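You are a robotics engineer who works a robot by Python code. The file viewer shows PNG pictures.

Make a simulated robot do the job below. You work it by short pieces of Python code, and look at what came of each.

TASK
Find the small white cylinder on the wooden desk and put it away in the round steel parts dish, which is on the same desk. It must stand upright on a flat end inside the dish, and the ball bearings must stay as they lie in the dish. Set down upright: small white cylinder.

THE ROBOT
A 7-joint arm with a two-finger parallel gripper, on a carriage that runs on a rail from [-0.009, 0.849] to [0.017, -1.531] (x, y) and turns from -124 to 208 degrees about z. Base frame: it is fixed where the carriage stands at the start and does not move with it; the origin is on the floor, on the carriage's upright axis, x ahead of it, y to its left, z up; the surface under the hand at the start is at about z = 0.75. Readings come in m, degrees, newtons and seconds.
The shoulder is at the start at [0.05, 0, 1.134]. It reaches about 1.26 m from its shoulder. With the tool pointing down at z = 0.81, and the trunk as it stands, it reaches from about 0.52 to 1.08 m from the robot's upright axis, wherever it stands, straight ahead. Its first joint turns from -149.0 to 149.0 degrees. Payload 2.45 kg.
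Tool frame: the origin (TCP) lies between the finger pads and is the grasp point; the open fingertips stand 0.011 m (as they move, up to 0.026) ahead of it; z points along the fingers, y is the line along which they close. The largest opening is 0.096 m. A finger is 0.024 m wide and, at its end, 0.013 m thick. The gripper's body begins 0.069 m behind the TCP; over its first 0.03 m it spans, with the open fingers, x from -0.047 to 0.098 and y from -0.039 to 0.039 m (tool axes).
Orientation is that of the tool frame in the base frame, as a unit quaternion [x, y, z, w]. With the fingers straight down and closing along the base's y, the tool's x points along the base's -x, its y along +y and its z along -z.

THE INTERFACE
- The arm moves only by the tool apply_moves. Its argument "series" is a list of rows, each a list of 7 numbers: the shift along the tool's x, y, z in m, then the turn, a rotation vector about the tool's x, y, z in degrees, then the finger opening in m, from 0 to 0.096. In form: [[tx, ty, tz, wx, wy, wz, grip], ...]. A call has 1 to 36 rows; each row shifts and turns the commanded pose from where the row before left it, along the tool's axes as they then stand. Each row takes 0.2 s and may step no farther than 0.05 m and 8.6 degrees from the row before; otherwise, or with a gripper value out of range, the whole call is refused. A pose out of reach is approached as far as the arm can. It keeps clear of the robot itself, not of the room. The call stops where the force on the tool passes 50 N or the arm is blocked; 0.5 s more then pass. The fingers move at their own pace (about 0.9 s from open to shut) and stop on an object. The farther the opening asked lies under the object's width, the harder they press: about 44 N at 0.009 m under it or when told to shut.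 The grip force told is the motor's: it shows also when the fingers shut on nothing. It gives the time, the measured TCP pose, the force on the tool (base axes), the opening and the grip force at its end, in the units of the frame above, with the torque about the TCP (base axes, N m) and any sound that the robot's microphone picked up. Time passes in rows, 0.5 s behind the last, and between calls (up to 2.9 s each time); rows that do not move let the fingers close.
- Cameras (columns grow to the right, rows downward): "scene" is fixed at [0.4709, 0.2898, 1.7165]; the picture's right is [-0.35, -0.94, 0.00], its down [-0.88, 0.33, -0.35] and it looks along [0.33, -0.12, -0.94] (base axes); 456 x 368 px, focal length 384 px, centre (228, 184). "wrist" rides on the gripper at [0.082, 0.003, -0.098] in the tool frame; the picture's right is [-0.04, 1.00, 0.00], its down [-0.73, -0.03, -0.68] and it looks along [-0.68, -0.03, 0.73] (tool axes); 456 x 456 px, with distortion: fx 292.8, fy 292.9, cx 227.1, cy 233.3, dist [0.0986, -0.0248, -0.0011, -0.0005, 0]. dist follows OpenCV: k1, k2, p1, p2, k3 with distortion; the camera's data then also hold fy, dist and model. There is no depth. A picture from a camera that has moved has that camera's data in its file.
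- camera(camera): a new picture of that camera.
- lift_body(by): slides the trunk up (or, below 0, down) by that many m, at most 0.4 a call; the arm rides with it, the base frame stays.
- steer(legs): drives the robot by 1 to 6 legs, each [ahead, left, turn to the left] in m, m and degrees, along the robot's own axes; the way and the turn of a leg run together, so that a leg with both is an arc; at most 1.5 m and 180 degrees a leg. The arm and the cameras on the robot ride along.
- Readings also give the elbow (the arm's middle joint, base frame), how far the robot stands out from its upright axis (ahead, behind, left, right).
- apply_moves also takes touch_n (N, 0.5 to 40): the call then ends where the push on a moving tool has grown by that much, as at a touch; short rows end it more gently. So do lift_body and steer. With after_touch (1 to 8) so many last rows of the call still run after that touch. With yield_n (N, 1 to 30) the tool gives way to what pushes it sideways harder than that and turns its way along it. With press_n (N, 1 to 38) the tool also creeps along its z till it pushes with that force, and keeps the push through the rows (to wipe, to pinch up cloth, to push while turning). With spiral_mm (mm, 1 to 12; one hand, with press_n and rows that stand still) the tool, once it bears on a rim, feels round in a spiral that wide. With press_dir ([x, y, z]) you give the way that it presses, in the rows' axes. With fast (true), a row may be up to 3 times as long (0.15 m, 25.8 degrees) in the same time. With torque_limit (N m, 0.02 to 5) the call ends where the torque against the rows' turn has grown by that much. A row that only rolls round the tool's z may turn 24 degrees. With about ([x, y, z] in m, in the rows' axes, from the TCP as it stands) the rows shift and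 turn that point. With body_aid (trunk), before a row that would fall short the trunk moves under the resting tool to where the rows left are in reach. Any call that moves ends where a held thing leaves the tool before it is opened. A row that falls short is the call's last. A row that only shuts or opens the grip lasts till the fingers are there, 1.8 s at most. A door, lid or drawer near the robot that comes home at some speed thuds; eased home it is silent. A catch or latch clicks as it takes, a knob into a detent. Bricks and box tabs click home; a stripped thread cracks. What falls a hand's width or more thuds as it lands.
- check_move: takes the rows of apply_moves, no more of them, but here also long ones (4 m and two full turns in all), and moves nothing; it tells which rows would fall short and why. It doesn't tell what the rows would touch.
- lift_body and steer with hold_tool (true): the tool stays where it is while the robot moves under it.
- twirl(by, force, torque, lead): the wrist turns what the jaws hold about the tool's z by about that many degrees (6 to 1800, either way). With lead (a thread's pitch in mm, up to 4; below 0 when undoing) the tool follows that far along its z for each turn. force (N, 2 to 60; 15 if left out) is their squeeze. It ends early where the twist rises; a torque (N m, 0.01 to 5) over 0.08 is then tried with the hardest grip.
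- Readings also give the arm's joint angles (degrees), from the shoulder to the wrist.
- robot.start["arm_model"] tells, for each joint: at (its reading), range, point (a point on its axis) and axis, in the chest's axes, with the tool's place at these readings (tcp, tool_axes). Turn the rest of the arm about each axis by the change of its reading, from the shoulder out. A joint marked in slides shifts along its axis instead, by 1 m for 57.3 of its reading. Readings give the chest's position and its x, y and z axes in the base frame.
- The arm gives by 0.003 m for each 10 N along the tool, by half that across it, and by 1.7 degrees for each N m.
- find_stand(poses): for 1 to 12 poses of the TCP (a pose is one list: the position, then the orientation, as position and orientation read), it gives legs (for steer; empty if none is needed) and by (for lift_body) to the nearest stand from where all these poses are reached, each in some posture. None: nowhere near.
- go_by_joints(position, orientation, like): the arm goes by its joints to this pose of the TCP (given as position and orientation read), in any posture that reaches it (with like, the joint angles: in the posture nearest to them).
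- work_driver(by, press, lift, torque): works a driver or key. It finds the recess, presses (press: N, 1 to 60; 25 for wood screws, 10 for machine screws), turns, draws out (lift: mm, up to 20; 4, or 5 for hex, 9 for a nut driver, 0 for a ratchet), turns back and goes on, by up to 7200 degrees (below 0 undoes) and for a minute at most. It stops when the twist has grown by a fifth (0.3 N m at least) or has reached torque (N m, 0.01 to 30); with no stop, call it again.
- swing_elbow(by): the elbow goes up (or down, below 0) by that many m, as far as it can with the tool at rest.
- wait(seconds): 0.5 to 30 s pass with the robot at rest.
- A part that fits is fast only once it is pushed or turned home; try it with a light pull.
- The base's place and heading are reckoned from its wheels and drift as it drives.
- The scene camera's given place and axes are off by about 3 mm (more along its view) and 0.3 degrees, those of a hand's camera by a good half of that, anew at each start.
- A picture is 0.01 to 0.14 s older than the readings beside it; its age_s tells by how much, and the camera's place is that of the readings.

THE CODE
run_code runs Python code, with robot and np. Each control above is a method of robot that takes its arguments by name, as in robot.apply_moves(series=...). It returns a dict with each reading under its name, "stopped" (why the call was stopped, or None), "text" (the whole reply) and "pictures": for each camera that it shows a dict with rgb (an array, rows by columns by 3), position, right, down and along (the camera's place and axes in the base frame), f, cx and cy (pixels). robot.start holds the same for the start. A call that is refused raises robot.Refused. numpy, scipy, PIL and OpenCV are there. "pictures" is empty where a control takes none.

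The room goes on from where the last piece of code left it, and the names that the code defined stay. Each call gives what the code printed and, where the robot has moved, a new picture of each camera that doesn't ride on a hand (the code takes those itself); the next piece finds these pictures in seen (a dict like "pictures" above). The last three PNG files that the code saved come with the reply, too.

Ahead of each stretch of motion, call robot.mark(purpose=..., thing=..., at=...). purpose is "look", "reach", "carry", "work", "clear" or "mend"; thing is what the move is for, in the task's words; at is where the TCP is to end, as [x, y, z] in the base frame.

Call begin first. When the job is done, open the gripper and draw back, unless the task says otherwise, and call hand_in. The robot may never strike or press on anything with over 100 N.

Request:
begin()

```text
The code runs in /workdir/runs/start0.
t: 0.0
position: [0.745, -0.2442, 0.9673]
orientation: [0.0, 1.0, 0.0, 0.0]
contact_force: [-1.1, 0.7, 0.6]
wrist_torque: [0.01, 0.02, 0.0]
gripper_width: 0.096
gripper_force: 0.0
joint angles: [19.4, 93.9, 7.7, 8.2, 0.0, -94.0, -19.4]
elbow: [0.6468, -0.2095, 1.1803]
trunk travel left (down, up): [-0.639, 0.071]
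robot x, y, heading: [0.0013, -0.0016, -0.1]
stands out: [0.791, 0.218, 1.06, 1.742]
chest position: [0.0002, -0.0003, 1.1339]
chest axes: [[1.0, 0.0, 0.0], [0.0, 1.0, 0.0], [0.0, 0.0, 1.0]]
at 0 s; pictures: scene
```

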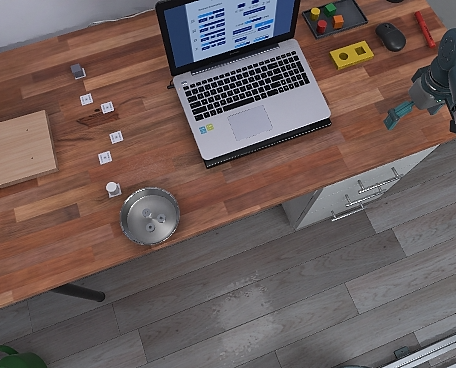

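```python
from PIL import Image
import cv2
s=robot.start
print({k:v for k,v in s.items() if k not in('pictures','text')})
p=s['pictures']['scene']
print({k:v for k,v in p.items() if k!='rgb'})
im=Image.fromarray(p['rgb'])
im.resize((1368,1104),Image.LANCZOS).save('a.png')
im.crop((85,160,195,260)).resize((1100,1000),Image.BICUBIC).save('b.png')
w=robot.camera(camera='wrist')
pw=w['pictures']['wrist']
print({k:v for k,v in pw.items() if k!='rgb'})
Image.fromarray(pw['rgb']).resize((912,912),Image.LANCZOS).save('c.png')
```

```text
{'stopped': None, 't': 0.0, 'position': [0.745, -0.2442, 0.9673], 'orientation': [0.0, 1.0, 0.0, 0.0], 'contact_force': [-1.1, 0.7, 0.6], 'wrist_torque': [0.01, 0.02, 0.0], 'gripper_width': 0.096, 'gripper_force': 0.0, 'joint angles': [19.4, 93.9, 7.7, 8.2, 0.0, -94.0, -19.4], 'elbow': [0.6468, -0.2095, 1.1803], 'trunk travel left (down, up)': [-0.639, 0.071], 'robot x, y, heading': [0.0013, -0.0016, -0.1], 'stands out': [0.791, 0.218, 1.06, 1.742], 'chest position': [0.0002, -0.0003, 1.1339], 'chest axes': [[1.0, 0.0, 0.0], [0.0, 1.0, 0.0], [0.0, 0.0, 1.0]], 'arm_model': {'at': [19.42, 93.95, 7.67, 8.24, 0.0, -93.95, -19.41], 'range': [[-147.0, 147.0], [38.0, 138.0], [0.0, 17.0], [0.0, 17.0], [-164.0, 164.0], [-115.0, 115.0], [-172.0, 172.0]], 'point': [[0.05, 0.0, -0.13], [0.05, 0.0, 0.0], [0.4959, -0.1572, 0.0326], [0.65, -0.2115, 0.0439], [0.65, -0.2115, 0.0439], [0.7441, -0.2447, 0.0508], [0.7441, -0.2447, -0.0142]], 'axis': [[0.0, 0.0, -1.0], [-0.3324, -0.9431, 0.0], [0.9409, -0.3316, 0.0688], [0.9409, -0.3316, 0.0688], [0.9409, -0.3316, 0.0688], [-0.3324, -0.9431, 0.0], [-0.0001, 0.0, -1.0]], 'slides': [False, False, True, True, False, False, False], 'tcp': [0.7441, -0.2447, -0.1658], 'tool_axes': [[-1.0, 0.0, 0.0001], [0.0, 1.0, 0.0], [-0.0001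, 0.0, -1.0]]}}
{'position': array([0.4709, 0.2898, 1.7165]), 'right': array([-0.3472, -0.9378,  0.    ]), 'down': array([-0.8786,  0.3253, -0.3496]), 'along': array([ 0.3278, -0.1214, -0.9369]), 'f': 384.2, 'cx': 228.0, 'cy': 184.0, 'age_s': 0.083}
{'position': array([ 0.661 , -0.241 ,  1.0667]), 'right': array([ 4.140e-02,  9.991e-01, -3.000e-04]), 'down': array([ 0.733 , -0.0301,  0.6796]), 'along': array([ 0.679 , -0.0283, -0.7336]), 'f': 292.8, 'cx': 227.1, 'cy': 233.3, 'fy': 292.9, 'dist': array([ 0.0986, -0.0248, -0.0011, -0.0005,  0.    ]), 'model': 'radial', 'age_s': 0.081}
at 0 s; pictures: a.png, b.png, c.png
```

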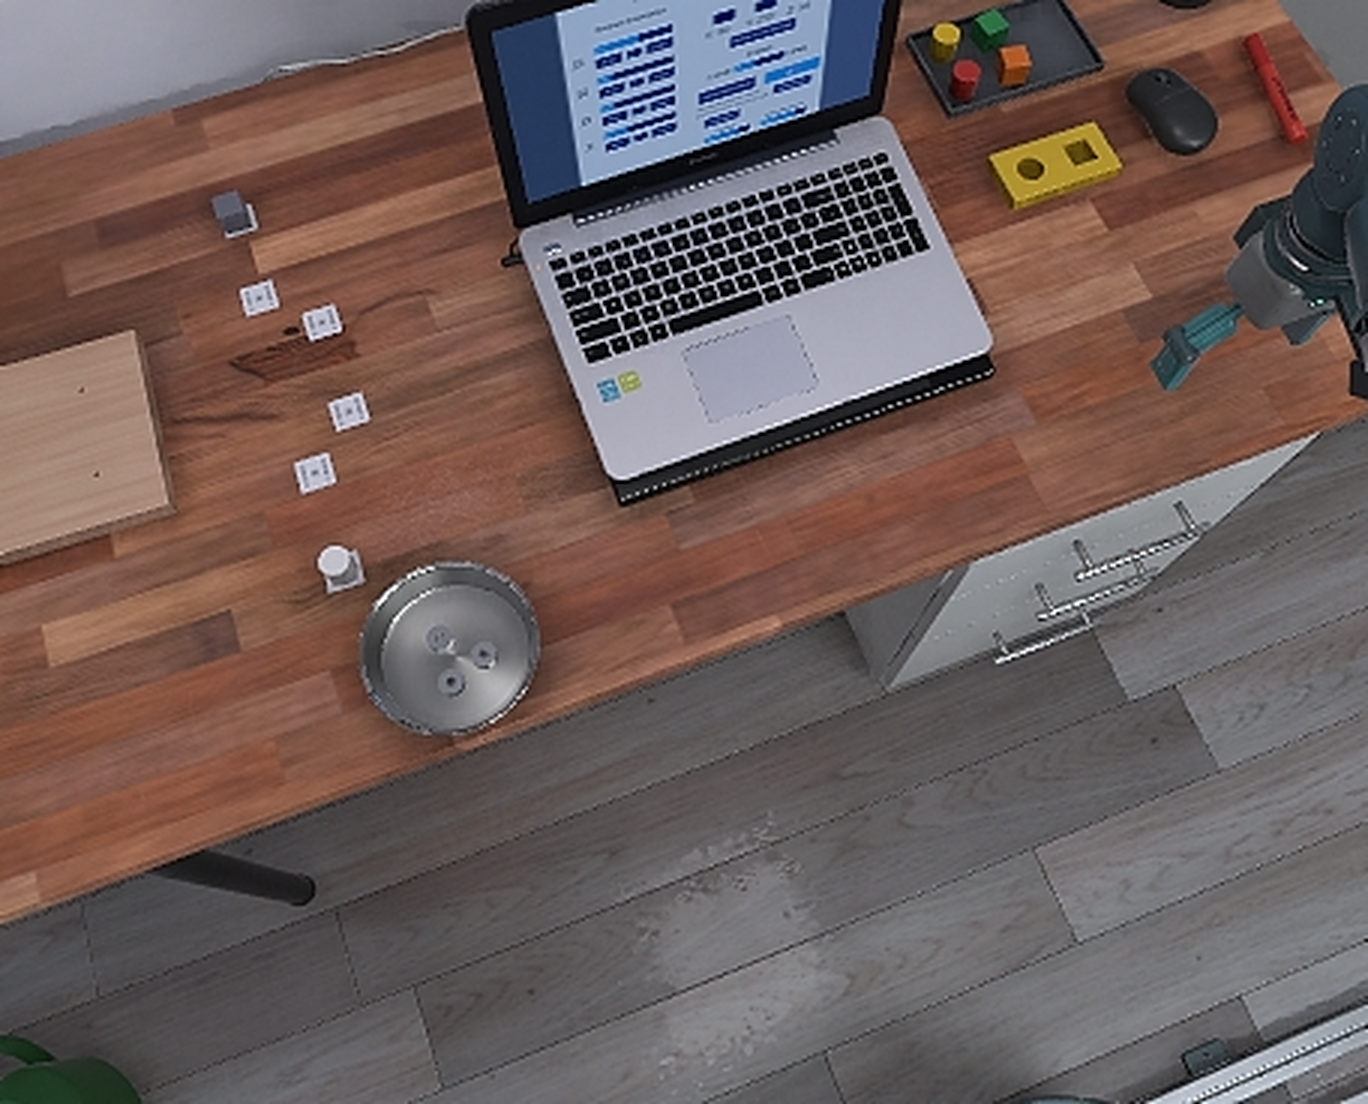

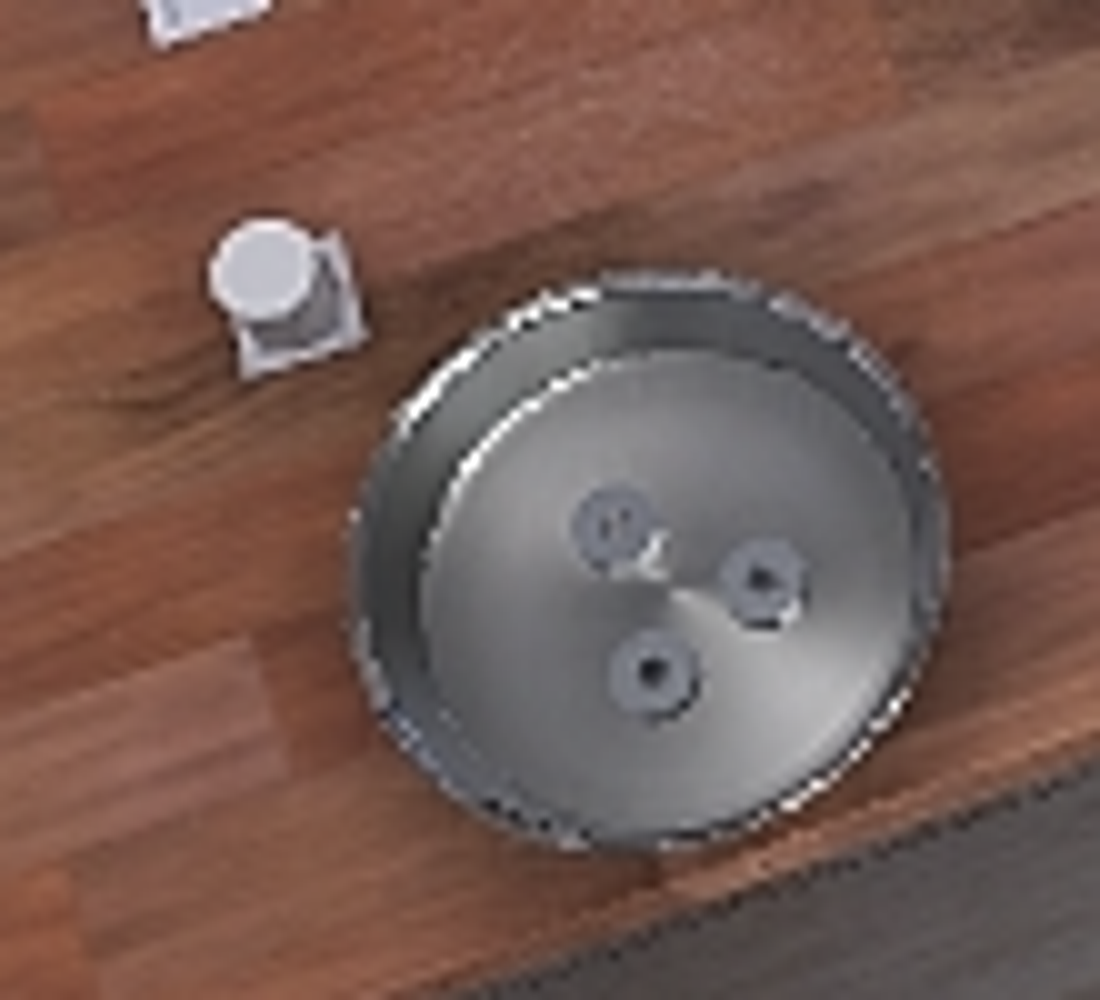

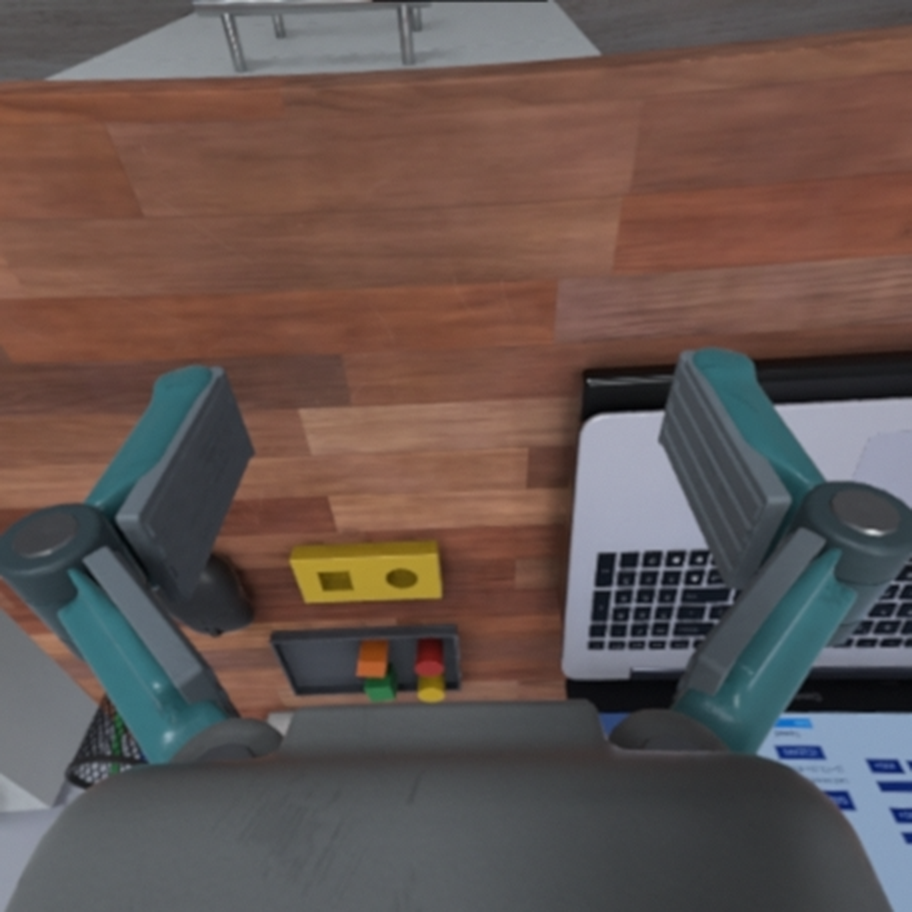

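```python
def ray(p,u,v):
    if 'dist' in p:
        K=np.array([[p['f'],0,p['cx']],[0,p['fy'],p['cy']],[0,0,1]])
        x,y=cv2.undistortPoints(np.array([[[u,v]]],float),K,np.array(p['dist']))[0,0]
    else:
        x,y=(u-p['cx'])/p['f'],(v-p['cy'])/p['f']
    return np.array(p['along'])+x*np.array(p['right'])+y*np.array(p['down'])
def hit(p,u,v,z):
    d=ray(p,u,v);o=np.array(p['position']);return o+d*(z-o[2])/d[2]
def proj(p,X):
    X=np.atleast_2d(X)-np.array(p['position'])
    c=np.stack([X@np.array(p['right']),X@np.array(p['down']),X@np.array(p['along'])],1)
    K=np.array([[p['f'],0,p['cx']],[0,p.get('fy',p['f']),p['cy']],[0,0,1]])
    return cv2.projectPoints(c,np.zeros(3),np.zeros(3),K,np.array(p.get('dist',np.zeros(5)),float))[0][:,0]
p0=p
def c(u,v):return 85+u/10,160+v/10
for z in (.75,.77,.78,.79):
    print(z,'top',hit(p,*c(262,268),z),'dia',np.linalg.norm(hit(p,*c(210,268),z)-hit(p,*c(314,268),z)))
print('marker',[hit(p,*c(*q),.75).round(4) for q in [(245,380),(368,338),(337,230)]])
print('base',hit(p,*c(290,303),.75))
for n,q in dict(b1=(613,527),b2=(762,580),b3=(653,673),ctr=(670,592)).items(): print(n,hit(p,*c(*q),.757))
for z in (.75,.78,.79):
    print(z,[hit(p,*c(*q),z).round(3) for q in [(348,570),(950,550),(650,270),(640,855)]])
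print('floor',[hit(p,*c(*q),.752).round(3) for q in [(420,600),(915,580),(670,350),(660,830)]])
print('laptop',[hit(p,*q,.77).round(3) for q in [(205,160),(331,116),(173,77),(296,39)]])
```

```text
0.75 top [0.9101429  0.46065187 0.75      ] dia 0.027848947538752326
0.77 top [0.90105355 0.45711639 0.77      ] dia 0.027272663057867578
0.78 top [0.89650887 0.45534865 0.78      ] dia 0.026984520817425327
0.79 top [0.8919642  0.45358092 0.79      ] dia 0.02669637857698297
marker [array([0.8809, 0.4727, 0.75  ]), array([0.881 , 0.4391, 0.75  ]), array([0.9137, 0.4391, 0.75  ])]
base [0.89785788 0.45610547 0.75      ]
b1 [0.80567343 0.39174947 0.757     ]
b2 [0.77864042 0.35963396 0.757     ]
b3 [0.7647522  0.39291554 0.757     ]
ctr [0.78380921 0.38279928 0.757     ]
0.75 [array([0.821, 0.46 , 0.75 ]), array([0.772, 0.312, 0.75 ]), array([0.874, 0.363, 0.75 ]), array([0.723, 0.41 , 0.75 ])]
0.78 [array([0.81 , 0.455, 0.78 ]), array([0.762, 0.311, 0.78 ]), array([0.861, 0.361, 0.78 ]), array([0.715, 0.406, 0.78 ])]
0.79 [array([0.806, 0.453, 0.79 ]), array([0.759, 0.311, 0.79 ]), array([0.857, 0.36 , 0.79 ]), array([0.712, 0.405, 0.79 ])]
floor [array([0.806, 0.445, 0.752]), array([0.766, 0.323, 0.752]), array([0.849, 0.365, 0.752]), array([0.726, 0.403, 0.752])]
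laptop [array([0.888, 0.201, 0.77 ]), array([ 0.893, -0.176,  0.77 ]), array([1.172, 0.202, 0.77 ]), array([ 1.174, -0.192,  0.77 ])]
at 0 s; pictures: none, as the robot has not moved
```

```python
from scipy.spatial.transform import Rotation as R, Slerp
R0=R.from_quat([0,1,0,0])
def yawR(a): return R.from_euler('z',a,degrees=True)*R0
def rows_from(P,Q,pts):
    out=[]
    for X,Rr,g in pts:
        out.append([*Q.inv().apply(X-P),*(Q.inv()*Rr).as_rotvec(degrees=True),g]);P,Q=X,Rr
    return [[float(a) for a in r] for r in out]
def ease(n):
    t=np.arange(1,n+1)/n; return (1-np.cos(np.pi*t))/2
P=np.array(s['position']);Q=R.from_quat(s['orientation'])
T=np.array([0.897,0.456,0.86]);YAW=-41
pts=[]
for e in ease(26):
    X=P+(T-P)*e; X[2]=P[2]+(T[2]-P[2])*e**2.5
    pts.append((X,yawR(YAW*e),0.096 if e<0.5 else 0.056))
rows=rows_from(P,Q,pts)
print(max(np.linalg.norm(r[:3]) for r in rows))
print(robot.check_move(series=rows+[[0,0,0.08,0,0,0,0.056]])['text'])
```

```text
0.0436316868613139
every row is in reach
at 0 s; pictures: scene
```

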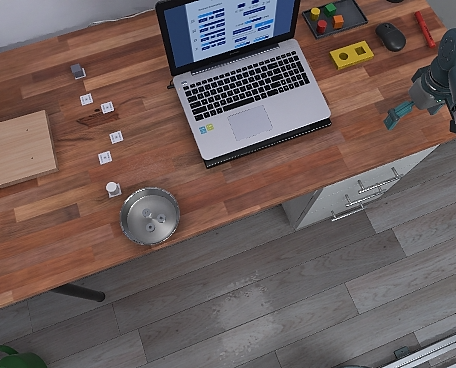

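```python
robot.mark(purpose='reach',thing='small white cylinder',at=[0.897,0.456,0.785])
r=robot.apply_moves(series=rows);print(r['text'])
P,Q=pts[-1][0],pts[-1][1]
w1=robot.camera(camera='wrist');p1=w1['pictures']['wrist']
print({k:v for k,v in p1.items() if k!='rgb'},w1.get('position'))
Image.fromarray(p1['rgb']).resize((1368,1368),Image.BICUBIC).save('a.png')
```

```text
t: 5.9
position: [0.8977, 0.4537, 0.8616]
orientation: [0.348, 0.937, -0.001, 0.001]
contact_force: [0.3, 0.6, -0.1]
wrist_torque: [-0.01, -0.01, 0.0]
gripper_width: 0.0561
gripper_force: 0.0
joint angles: [-28.3, 86.7, 14.2, 14.6, -0.2, -86.7, 69.1]
elbow: [0.8083, 0.4101, 1.0822]
joints allow a turn about the tool's z of: [100.0, -240.0]
trunk travel left (down, up): [-0.639, 0.071]
robot x, y, heading: [0.0013, -0.0016, -0.1]
stands out: [0.947, 0.218, 1.06, 1.742]
chest position: [0.0002, -0.0003, 1.1339]
chest axes: [[1.0, 0.0, 0.0], [0.0, 1.0, 0.0], [0.0, 0.0, 1.0]]
{'position': array([0.8364, 0.5109, 0.9603]), 'right': array([ 0.6839,  0.7296, -0.0015]), 'down': array([ 0.5344, -0.4995,  0.682 ]), 'along': array([ 0.4968, -0.4671, -0.7314]), 'f': 292.8, 'cx': 227.1, 'cy': 233.3, 'fy': 292.9, 'dist': array([ 0.0986, -0.0248, -0.0011, -0.0005,  0.    ]), 'model': 'radial', 'age_s': 0.11} None
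at 6 s; pictures: scene, a.png
```

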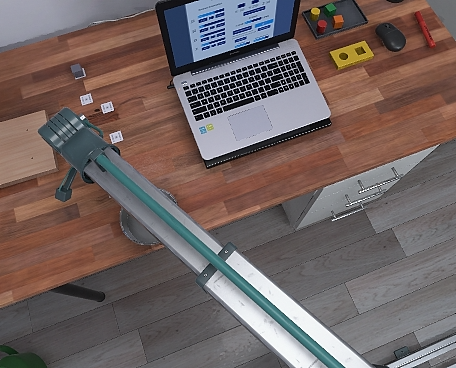

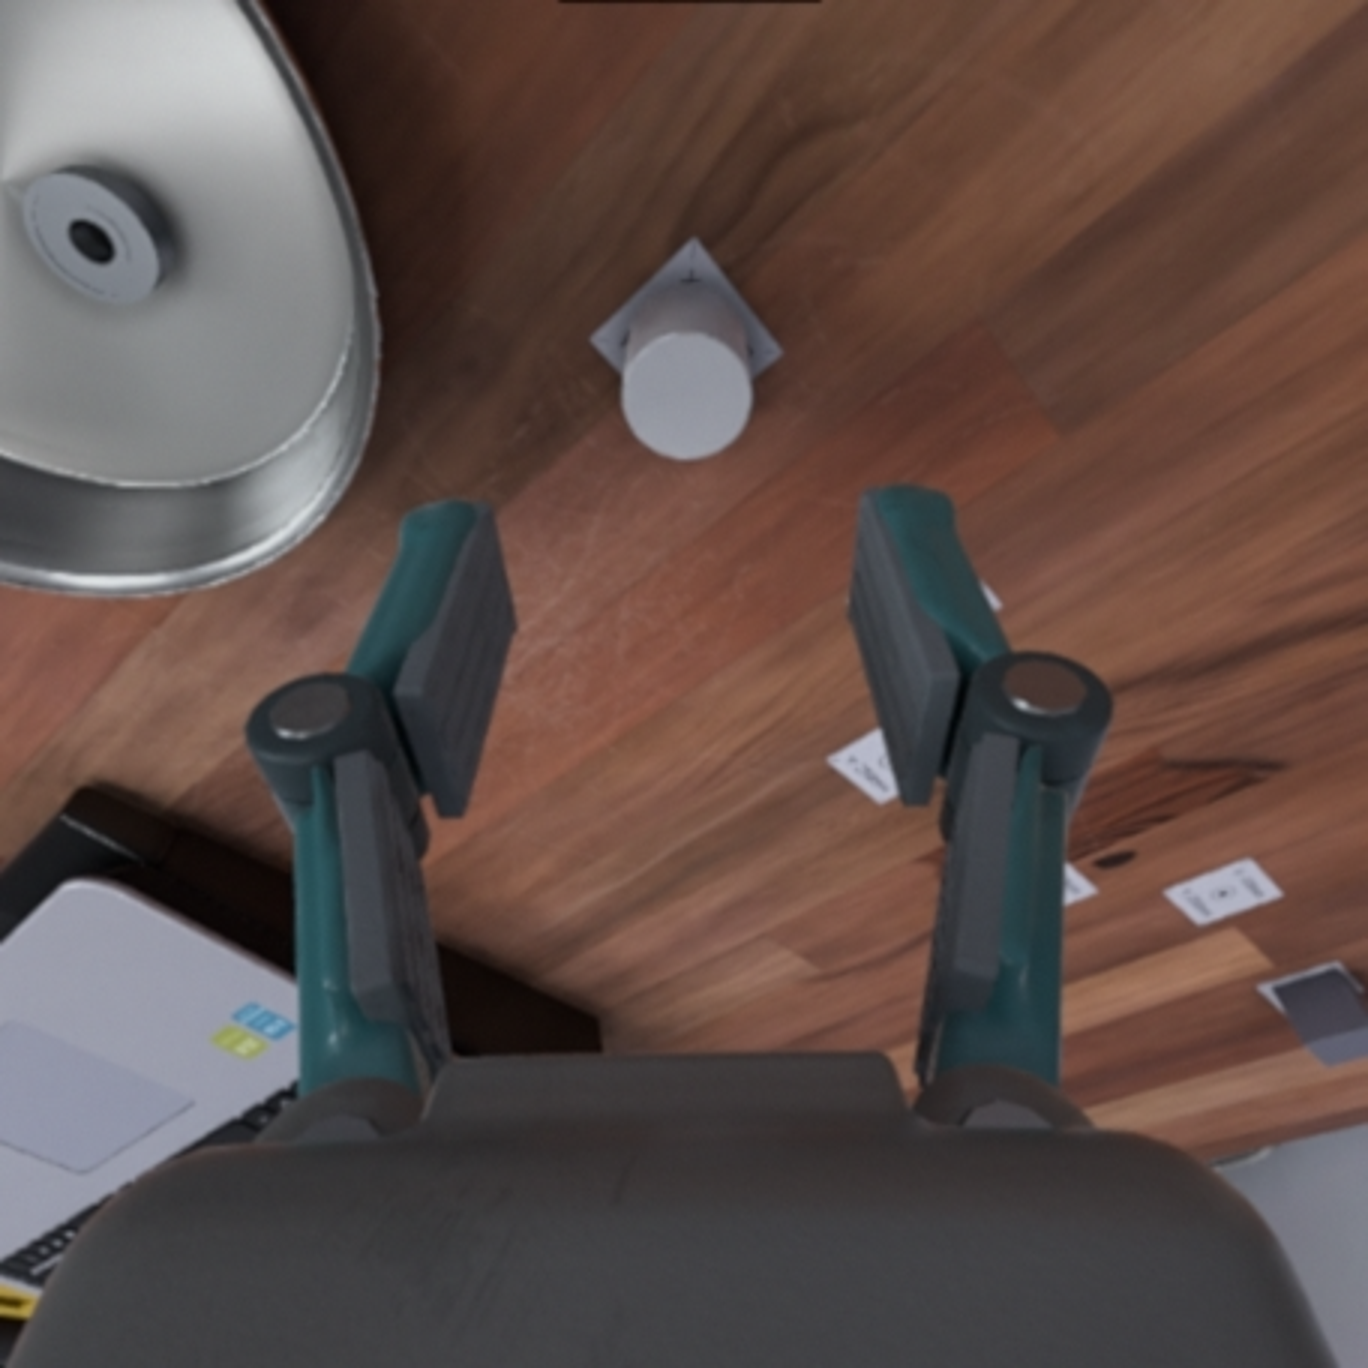

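```python
def tri(pa,a,pb,b):
    d1,d2=ray(pa,*a),ray(pb,*b);o1,o2=np.array(pa['position']),np.array(pb['position'])
    t=np.linalg.lstsq(np.stack([d1,-d2],1),o2-o1,rcond=None)[0]
    return (o1+t[0]*d1).round(4),(o2+t[1]*d2).round(4)
w3=lambda u,v:(u/3,v/3)
print('top',tri(p0,c(262,268),p1,w3(687,395)))
print('corner',tri(p0,c(245,380),p1,w3(695,237)),tri(p0,c(368,338),p1,w3(590,341)))
print('b1',tri(p0,c(613,527),p1,w3(91,240)))
print('mk',tri(p0,(259/3,298/3),p1,w3(1222,893)))
for z in(.745,.75,.755):
    cs=[hit(p1,*w3(*q),z) for q in[(695,237),(590,341),(783,352)]];print(z,np.round(cs,4),(cs[1]+cs[2])/2)
for z in(.775,.778,.78,.783,.786):
    print(z,hit(p1,*w3(687,395),z),np.linalg.norm(hit(p1,*w3(622,395),z)-hit(p1,*w3(752,395),z)), hit(p1,*w3(688,331),z))
print('near base',hit(p1,*w3(689,283),.75))
print('b1',hit(p1,*w3(91,240),.759))
def circ(X):
    X=np.array(X)[:,:2];A=np.c_[2*X,np.ones(len(X))];k=np.linalg.lstsq(A,(X**2).sum(1),rcond=None)[0];return k[:2].round(4),round(np.sqrt(k[2]+k[0]**2+k[1]**2),4)
for z in(.775,.78,.785):
    print('rim',z,circ([hit(p1,*w3(*q),z) for q in[(265,0),(330,140),(376,290),(378,390),(345,495),(280,560),(180,594),(60,594),(0,585)]]))
print('floor',circ([hit(p1,*w3(*q),.752) for q in[(0,452),(80,478),(160,486),(240,468),(300,428),(340,370)]]))
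Image.fromarray(p1['rgb']).crop((185,70,275,160)).resize((900,900),Image.BICUBIC).save('a.png')
```

```text
top (array([0.8973, 0.4557, 0.7782]), array([0.8965, 0.4559, 0.7779]))
corner (array([0.8808, 0.4726, 0.7503]), array([0.8816, 0.4722, 0.7505])) (array([0.8813, 0.4392, 0.7495]), array([0.881 , 0.4393, 0.7494]))
b1 (array([0.8005, 0.3902, 0.7718]), array([0.8005, 0.3902, 0.7718]))
mk (array([1.2006, 0.4614, 0.7504]), array([1.2005, 0.4611, 0.7502]))
0.745 [[0.8828 0.4712 0.745 ]
 [0.8819 0.4378 0.745 ]
 [0.9156 0.47   0.745 ]] [0.89874615 0.45391175 0.745     ]
0.75 [[0.8817 0.4721 0.75  ]
 [0.8809 0.4395 0.75  ]
 [0.9137 0.471  0.75  ]] [0.89729826 0.45523521 0.75      ]
0.755 [[0.8806 0.473  0.755 ]
 [0.8798 0.4412 0.755 ]
 [0.9119 0.4719 0.755 ]] [0.89585037 0.45655868 0.755     ]
0.775 [0.89746352 0.45499783 0.775     ] 0.028067170317923683 [0.88789686 0.4641634  0.775     ]
0.778 [0.8964749  0.45590288 0.778     ] 0.02761276389075815 [0.88706313 0.46492006 0.778     ]
0.78 [0.89581582 0.45650625 0.78      ] 0.027309826272647778 [0.88650731 0.46542451 0.78      ]
0.783 [0.89482721 0.4574113  0.783     ] 0.026855419845482245 [0.88567357 0.46618117 0.783     ]
0.786 [0.89383859 0.45831636 0.786     ] 0.02640101341831679 [0.88483984 0.46693783 0.786     ]
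near base [0.88747703 0.46499472 0.75      ]
b1 [0.79811972 0.3819876  0.759     ]
rim 0.775 (array([0.778 , 0.3689]), np.float64(0.0836))
rim 0.78 (array([0.7795, 0.3727]), np.float64(0.0814))
rim 0.785 (array([0.7811, 0.3766]), np.float64(0.0791))
floor (array([0.7804, 0.3749]), np.float64(0.0669))
at 6 s; pictures: a.png
```

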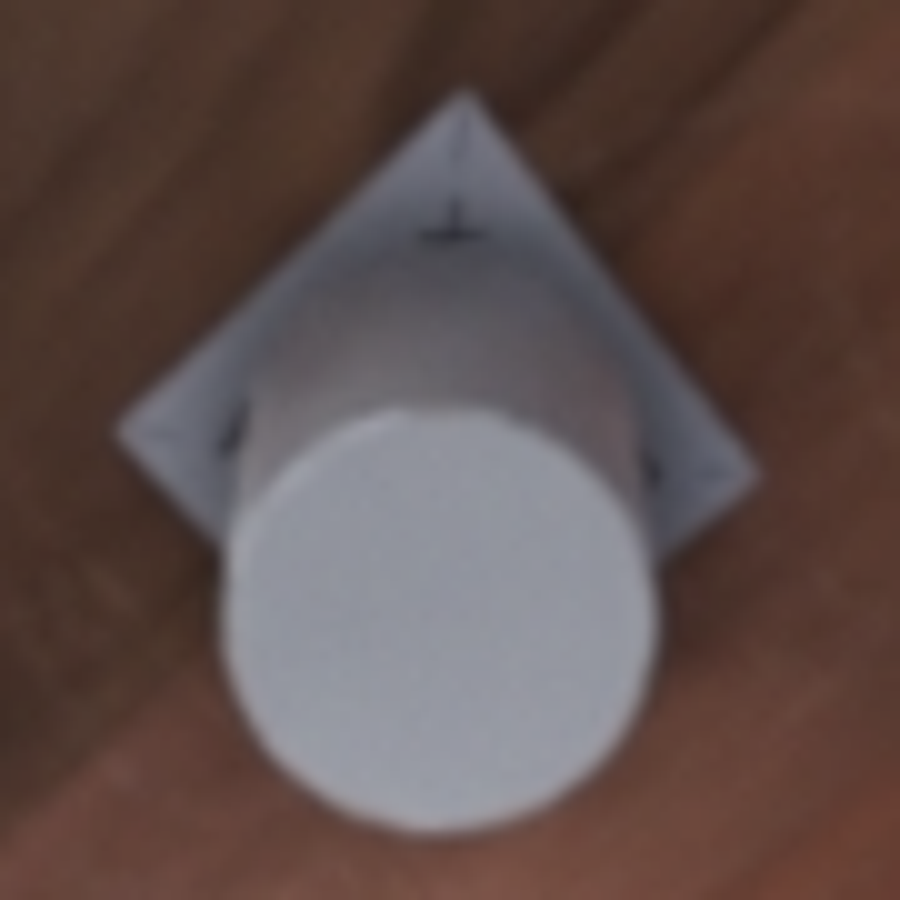

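```python
rimw=[(265,0),(330,140),(376,290),(378,390),(345,495),(280,560),(180,594),(60,594),(0,585)]
rims=[(348,570),(950,550),(650,268),(640,857),(430,375),(850,325),(880,745),(420,765)]
for z in(.785,.79,.795): print('rim',z,circ([hit(p1,*w3(*q),z) for q in rimw]),circ([hit(p0,*c(*q),z) for q in rims]))
flw=[(0,452),(80,478),(160,486),(240,468),(300,428),(340,370)]
fls=[(420,600),(913,560),(670,350),(480,445),(570,378),(820,385),(460,720),(885,460)]
for z in(.755,.76,.765,.77): print('floor',z,circ([hit(p1,*w3(*q),z) for q in flw]),circ([hit(p0,*c(*q),z) for q in fls]))
for n,q in dict(b1=(613,527),b2=(762,580),b3=(653,673),ctr=(670,592)).items(): print(n,hit(p0,*c(*q),.770))
Pm=np.array(r['position']);Qm=R.from_quat(r['orientation'])
def intool(p,u,v,x):
    o=Qm.inv().apply(np.array(p['position'])-Pm);d=Qm.inv().apply(ray(p,u,v));return (o+d*(x-o[0])/d[0]).round(4)
for q,x in[((490,505),.011),((516,628),-.011),((860,495),.011),((848,610),-.011),((403,520),.011),((950,500),.011),((248,725),.014),((1110,700),.014),((415,700),.011)]: print(q,intool(p1,*w3(*q),x))
```

```text
rim 0.785 (array([0.7811, 0.3766]), np.float64(0.0791)) (array([0.7858, 0.3816]), np.float64(0.0763))
rim 0.79 (array([0.7827, 0.3804]), np.float64(0.0769)) (array([0.7841, 0.3811]), np.float64(0.0759))
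rim 0.795 (array([0.7843, 0.3842]), np.float64(0.0746)) (array([0.7824, 0.3806]), np.float64(0.0754))
floor 0.755 (array([0.7812, 0.3769]), np.float64(0.0659)) (array([0.7877, 0.3823]), np.float64(0.0633))
floor 0.76 (array([0.7825, 0.3802]), np.float64(0.0643)) (array([0.786 , 0.3819]), np.float64(0.063))
floor 0.765 (array([0.7839, 0.3834]), np.float64(0.0627)) (array([0.7844, 0.3814]), np.float64(0.0626))
floor 0.77 (array([0.7852, 0.3867]), np.float64(0.0611)) (array([0.7827, 0.3809]), np.float64(0.0623))
b1 [0.80113767 0.39036818 0.77      ]
b2 [0.77447093 0.35868779 0.77      ]
b3 [0.76077087 0.39151845 0.77      ]
ctr [0.77956969 0.38153925 0.77      ]
(490, 505) [ 0.011  -0.0306  0.0267]
(516, 628) [-0.011  -0.0298  0.0229]
(860, 495) [0.011  0.0283 0.0256]
(848, 610) [-0.011   0.0284  0.0249]
(403, 520) [ 0.011  -0.0436  0.0228]
(950, 500) [0.011  0.0416 0.0228]
(248, 725) [ 0.014  -0.0491 -0.0259]
(1110, 700) [ 0.014   0.0478 -0.0261]
(415, 700) [ 0.011  -0.0326 -0.0192]
at 6 s; pictures: none, as the robot has not moved
```

```python
G=np.array([0.897,0.4565,0.7835])
robot.mark(purpose='reach',thing='small white cylinder',at=G.tolist())
pts=[(P+(G-P)*e,Q,0.046) for e in ease(7)]+[(G,Q,0.021)]
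r=robot.apply_moves(series=rows_from(P,Q,pts));print(r['text'])
P=G
p2=robot.camera(camera='wrist')['pictures']['wrist'];print(p2['position'])
Image.fromarray(p2['rgb']).resize((1368,1368),Image.BICUBIC).save('a.png')
```

```text
t: 8.4
position: [0.8964, 0.4559, 0.7846]
orientation: [0.348, 0.937, -0.001, 0.001]
contact_force: [-0.1, 0.8, -0.2]
wrist_torque: [0.0, 0.01, -0.03]
gripper_width: 0.0271
gripper_force: 22.8
joint angles: [-28.4, 82.1, 14.4, 14.8, -0.2, -82.1, 69.2]
elbow: [0.8089, 0.4122, 1.0109]
joints allow a turn about the tool's z of: [100.0, -240.0]
trunk travel left (down, up): [-0.639, 0.071]
robot x, y, heading: [0.0013, -0.0016, -0.1]
stands out: [0.945, 0.219, 1.06, 1.742]
chest position: [0.0002, -0.0003, 1.1339]
chest axes: [[1.0, 0.0, 0.0], [0.0, 1.0, 0.0], [0.0, 0.0, 1.0]]
[0.8339 0.5115 0.8814]
at 8 s; pictures: scene, a.png
```

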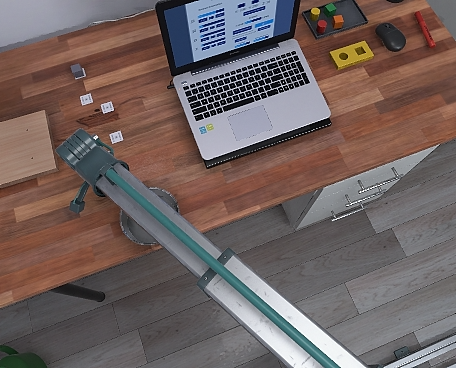

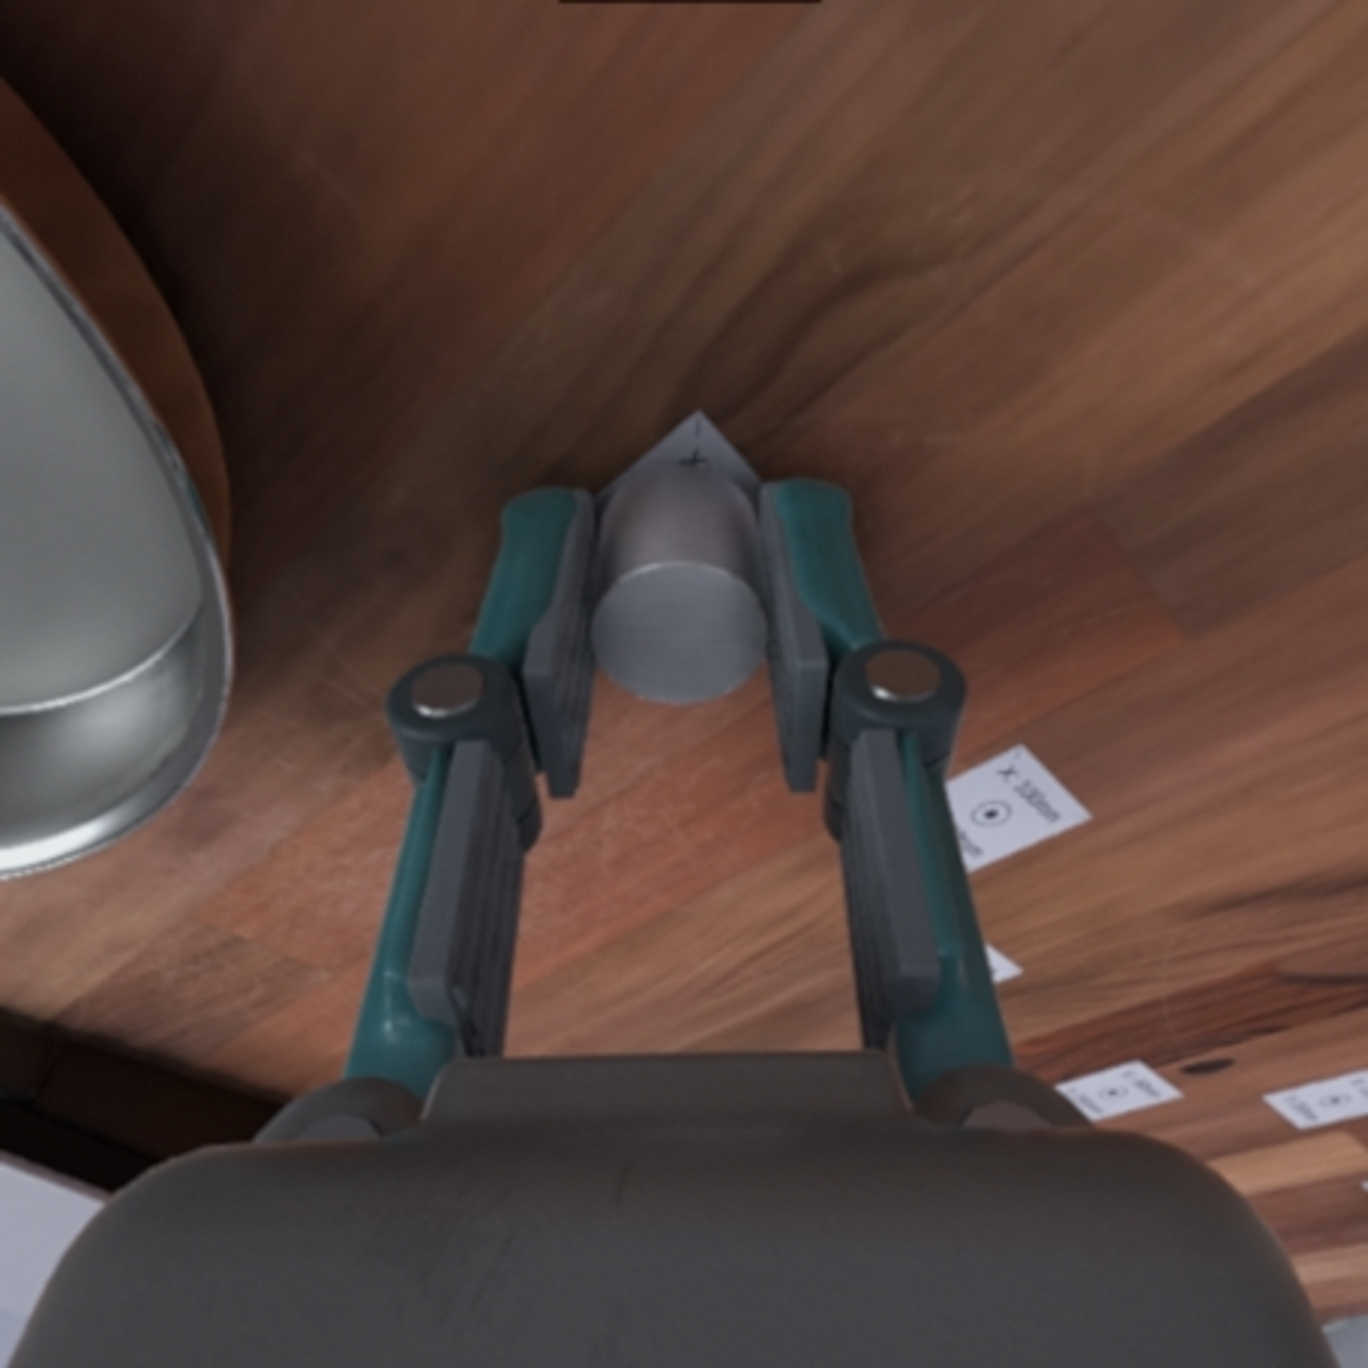

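```python
A=np.array([0.8135,0.356,0.842])
robot.mark(purpose='carry',thing='small white cylinder',at=[0.813,0.3555,0.796])
c1=P+[0,0,0.095];c2=A+[0.012,0.014,0.04]
pts=[((1-e)**3*P+3*(1-e)**2*e*c1+3*(1-e)*e*e*c2+e**3*A,Q,0.021) for e in ease(14)]
for X,_,_ in pts: print(X.round(3),round(np.linalg.norm(X[:2]-[.7835,.381]),3))
assert all(X[2]>0.84 or np.linalg.norm(X[:2]-[.7835,.381])>0.12 for X,_,_ in pts)
r=robot.apply_moves(series=rows_from(P,Q,pts));print(r['text'])
P=A
p3=robot.camera(camera='wrist')['pictures']['wrist'];print(p3['position'])
Image.fromarray(p3['rgb']).resize((1368,1368),Image.BICUBIC).save('a.png')
```

```text
[0.897 0.456 0.787] 0.136
[0.896 0.456 0.797] 0.136
[0.895 0.454 0.811] 0.133
[0.89  0.448 0.828] 0.126
[0.883 0.439 0.843] 0.115
[0.872 0.427 0.856] 0.1
[0.86  0.412 0.863] 0.082
[0.847 0.396 0.866] 0.065
[0.835 0.382 0.864] 0.052
[0.826 0.371 0.86 ] 0.044
[0.819 0.363 0.853] 0.04
[0.816 0.359 0.848] 0.039
[0.814 0.357 0.843] 0.039
[0.814 0.356 0.842] 0.039
t: 11.6
position: [0.8135, 0.3555, 0.8431]
orientation: [0.348, 0.937, -0.001, 0.001]
contact_force: [0.2, 0.5, -1.1]
wrist_torque: [-0.01, -0.01, 0.02]
gripper_width: 0.0271
gripper_force: 23.2
joint angles: [-25.0, 85.0, 10.8, 11.2, -0.2, -84.9, 65.8]
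elbow: [0.7239, 0.3133, 1.0689]
joints allow a turn about the tool's z of: [100.0, -230.0]
trunk travel left (down, up): [-0.639, 0.071]
robot x, y, heading: [0.0013, -0.0016, -0.1]
stands out: [0.862, 0.218, 1.06, 1.742]
chest position: [0.0002, -0.0003, 1.1339]
chest axes: [[1.0, 0.0, 0.0], [0.0, 1.0, 0.0], [0.0, 0.0, 1.0]]
[0.753  0.4109 0.942 ]
at 12 s; pictures: scene, a.png
```

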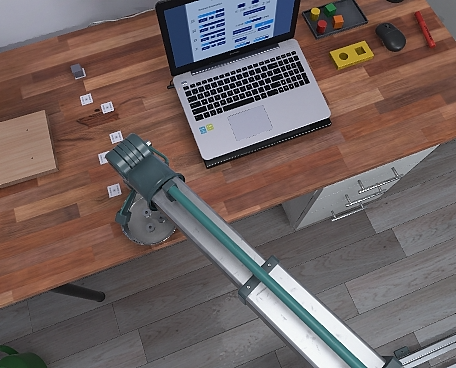

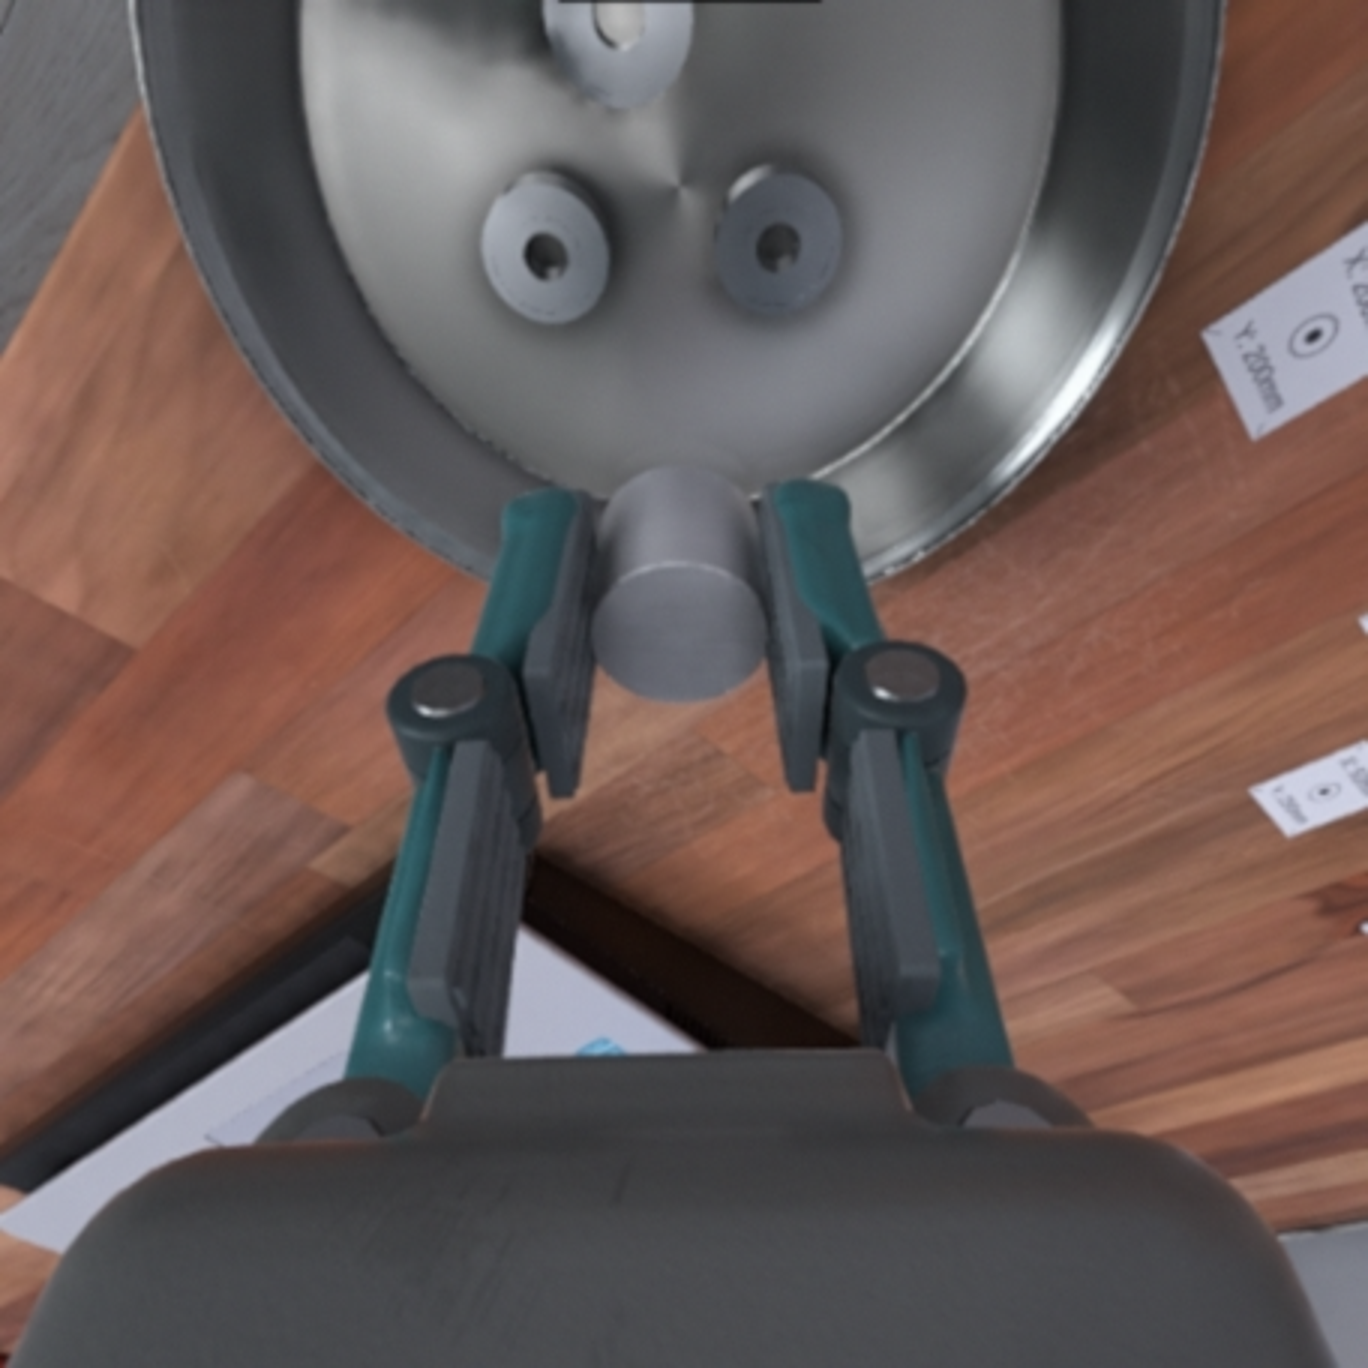

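```python
print('b1',tri(p1,w3(91,240),p3,w3(778,247)),tri(p0,c(613,527),p3,w3(778,247)))
B=[hit(p3,*w3(*q),.770) for q in[(778,247),(545,256),(620,20)]];print(np.round(B,4))
print('ctr',hit(p3,*w3(680,188),.763))
print('floor',circ([hit(p3,*w3(*q),.763) for q in[(300,20),(320,190),(390,345),(480,440),(550,480),(830,468),(930,395),(1010,265),(1058,80)]]))
print('rim',circ([hit(p3,*w3(*q),.791) for q in[(133,20),(180,220),(300,430),(480,578),(890,570),(1050,440),(1170,230),(1224,20)]]))
top=hit(p3,*w3(679,634),0.778+(A[2]-G[2]));print('cyl top',top,[np.linalg.norm(top[:2]-b[:2]) for b in B])
img=cv2.resize(p3['rgb'],None,fx=3,fy=3,interpolation=cv2.INTER_CUBIC)
a=np.linspace(0,2*np.pi,40)
cv2.polylines(img,[(3*proj(p3,np.c_[top[0]+.0137*np.cos(a),top[1]+.0137*np.sin(a),0*a+.763])).astype(np.int32)],True,(255,0,0),2)
for sg in(1,-1):
    X=np.array([top[0],top[1],.763])+Q.apply([[.012,sg*.0137,0],[.012,sg*.032,0],[-.012,sg*.032,0],[-.012,sg*.0137,0]])
    cv2.polylines(img,[(3*proj(p3,X)).astype(np.int32)],True,(0,255,0),2)
Image.fromarray(img[:800]).save('a.png')
```

```text
b1 (array([0.8004, 0.3896, 0.7708]), array([0.8008, 0.3891, 0.771 ])) (array([0.7993, 0.3898, 0.7753]), array([0.7996, 0.3897, 0.7754]))
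[[0.8011 0.389  0.77  ]
 [0.7738 0.3576 0.77  ]
 [0.7608 0.3905 0.77  ]]
ctr [0.78386768 0.38129326 0.763     ]
floor (array([0.784 , 0.3809]), np.float64(0.0633))
rim (array([0.7835, 0.3813]), np.float64(0.0753))
cyl top [0.81416481 0.35289152 0.8365    ] [np.float64(0.03841136768510001), np.float64(0.04061603846192618), np.float64(0.065320141576305)]
at 12 s; pictures: a.png
```

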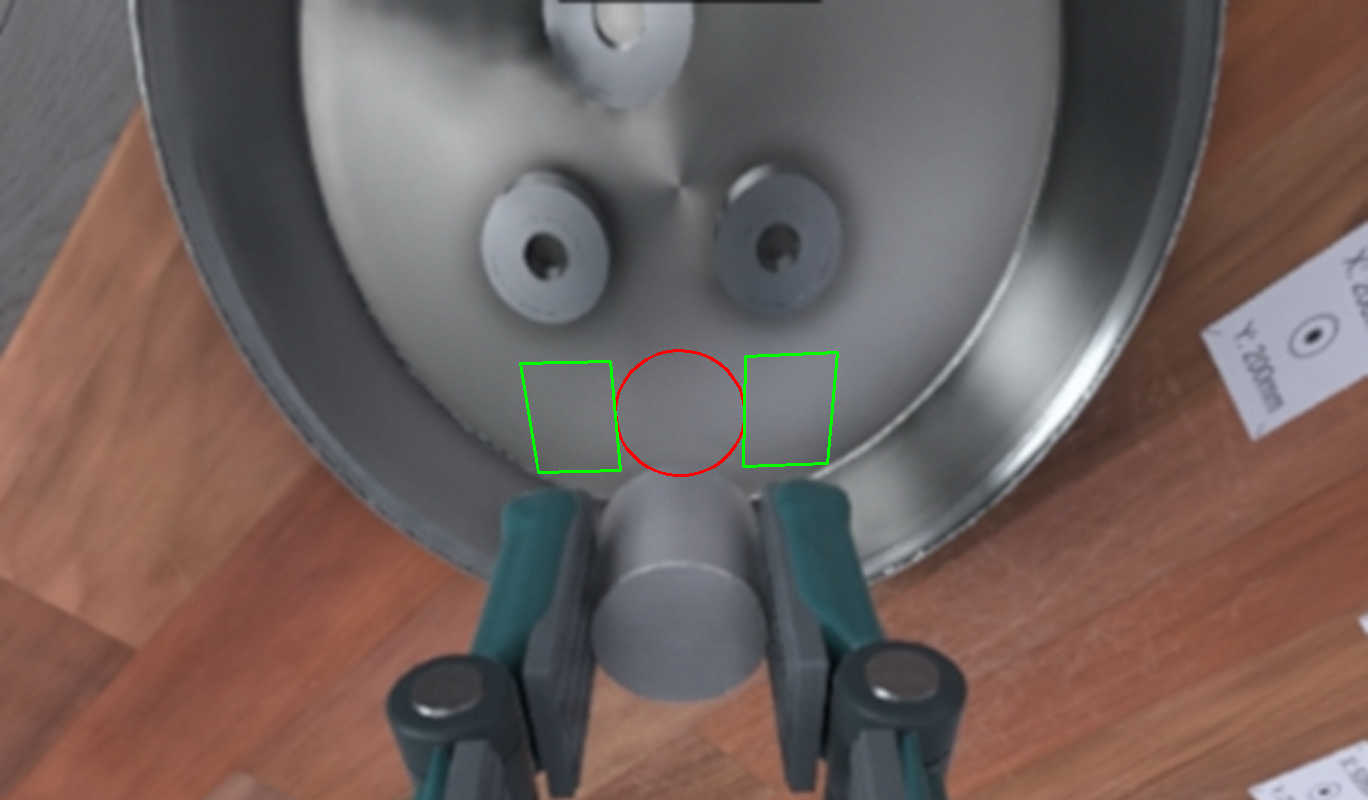

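```python
D=np.array([0.8117,0.3585,0.802])
robot.mark(purpose='carry',thing='small white cylinder',at=[0.8117,0.3585,0.797])
pts=[(P+(D-P)*e,Q,0.021) for e in np.arange(1,9)/8]+[(D-[0,0,0.001*k],Q,0.021) for k in range(1,12)]
r=robot.apply_moves(series=rows_from(P,Q,pts),touch_n=2.5);print(r['text'])
p4=robot.camera(camera='wrist')['pictures']['wrist'];print(p4['position'])
Image.fromarray(p4['rgb']).resize((1368,1368),Image.BICUBIC).save('a.png')
```

```text
t: 15.5
position: [0.8118, 0.3587, 0.7972]
orientation: [0.348, 0.937, -0.001, 0.001]
contact_force: [0.3, -0.2, 1.8]
wrist_torque: [-0.02, 0.0, 0.02]
gripper_width: 0.0271
gripper_force: 23.2
joint angles: [-25.3, 81.9, 11.0, 11.4, -0.2, -81.9, 66.1]
elbow: [0.7202, 0.3164, 1.025]
joints allow a turn about the tool's z of: [100.0, -230.0]
trunk travel left (down, up): [-0.639, 0.071]
robot x, y, heading: [0.0013, -0.0016, -0.1]
stands out: [0.86, 0.219, 1.06, 1.742]
chest position: [0.0001, -0.0003, 1.1338]
chest axes: [[1.0, 0.0001, 0.0001], [-0.0001, 1.0, 0.0], [-0.0001, 0.0, 1.0]]
stopped in row 17: the force on the tool changed by as much as was asked; the commanded pose now lies on the row's line, as far along as the tool got
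[0.7491 0.4139 0.8953]
at 16 s; pictures: scene, a.png
```

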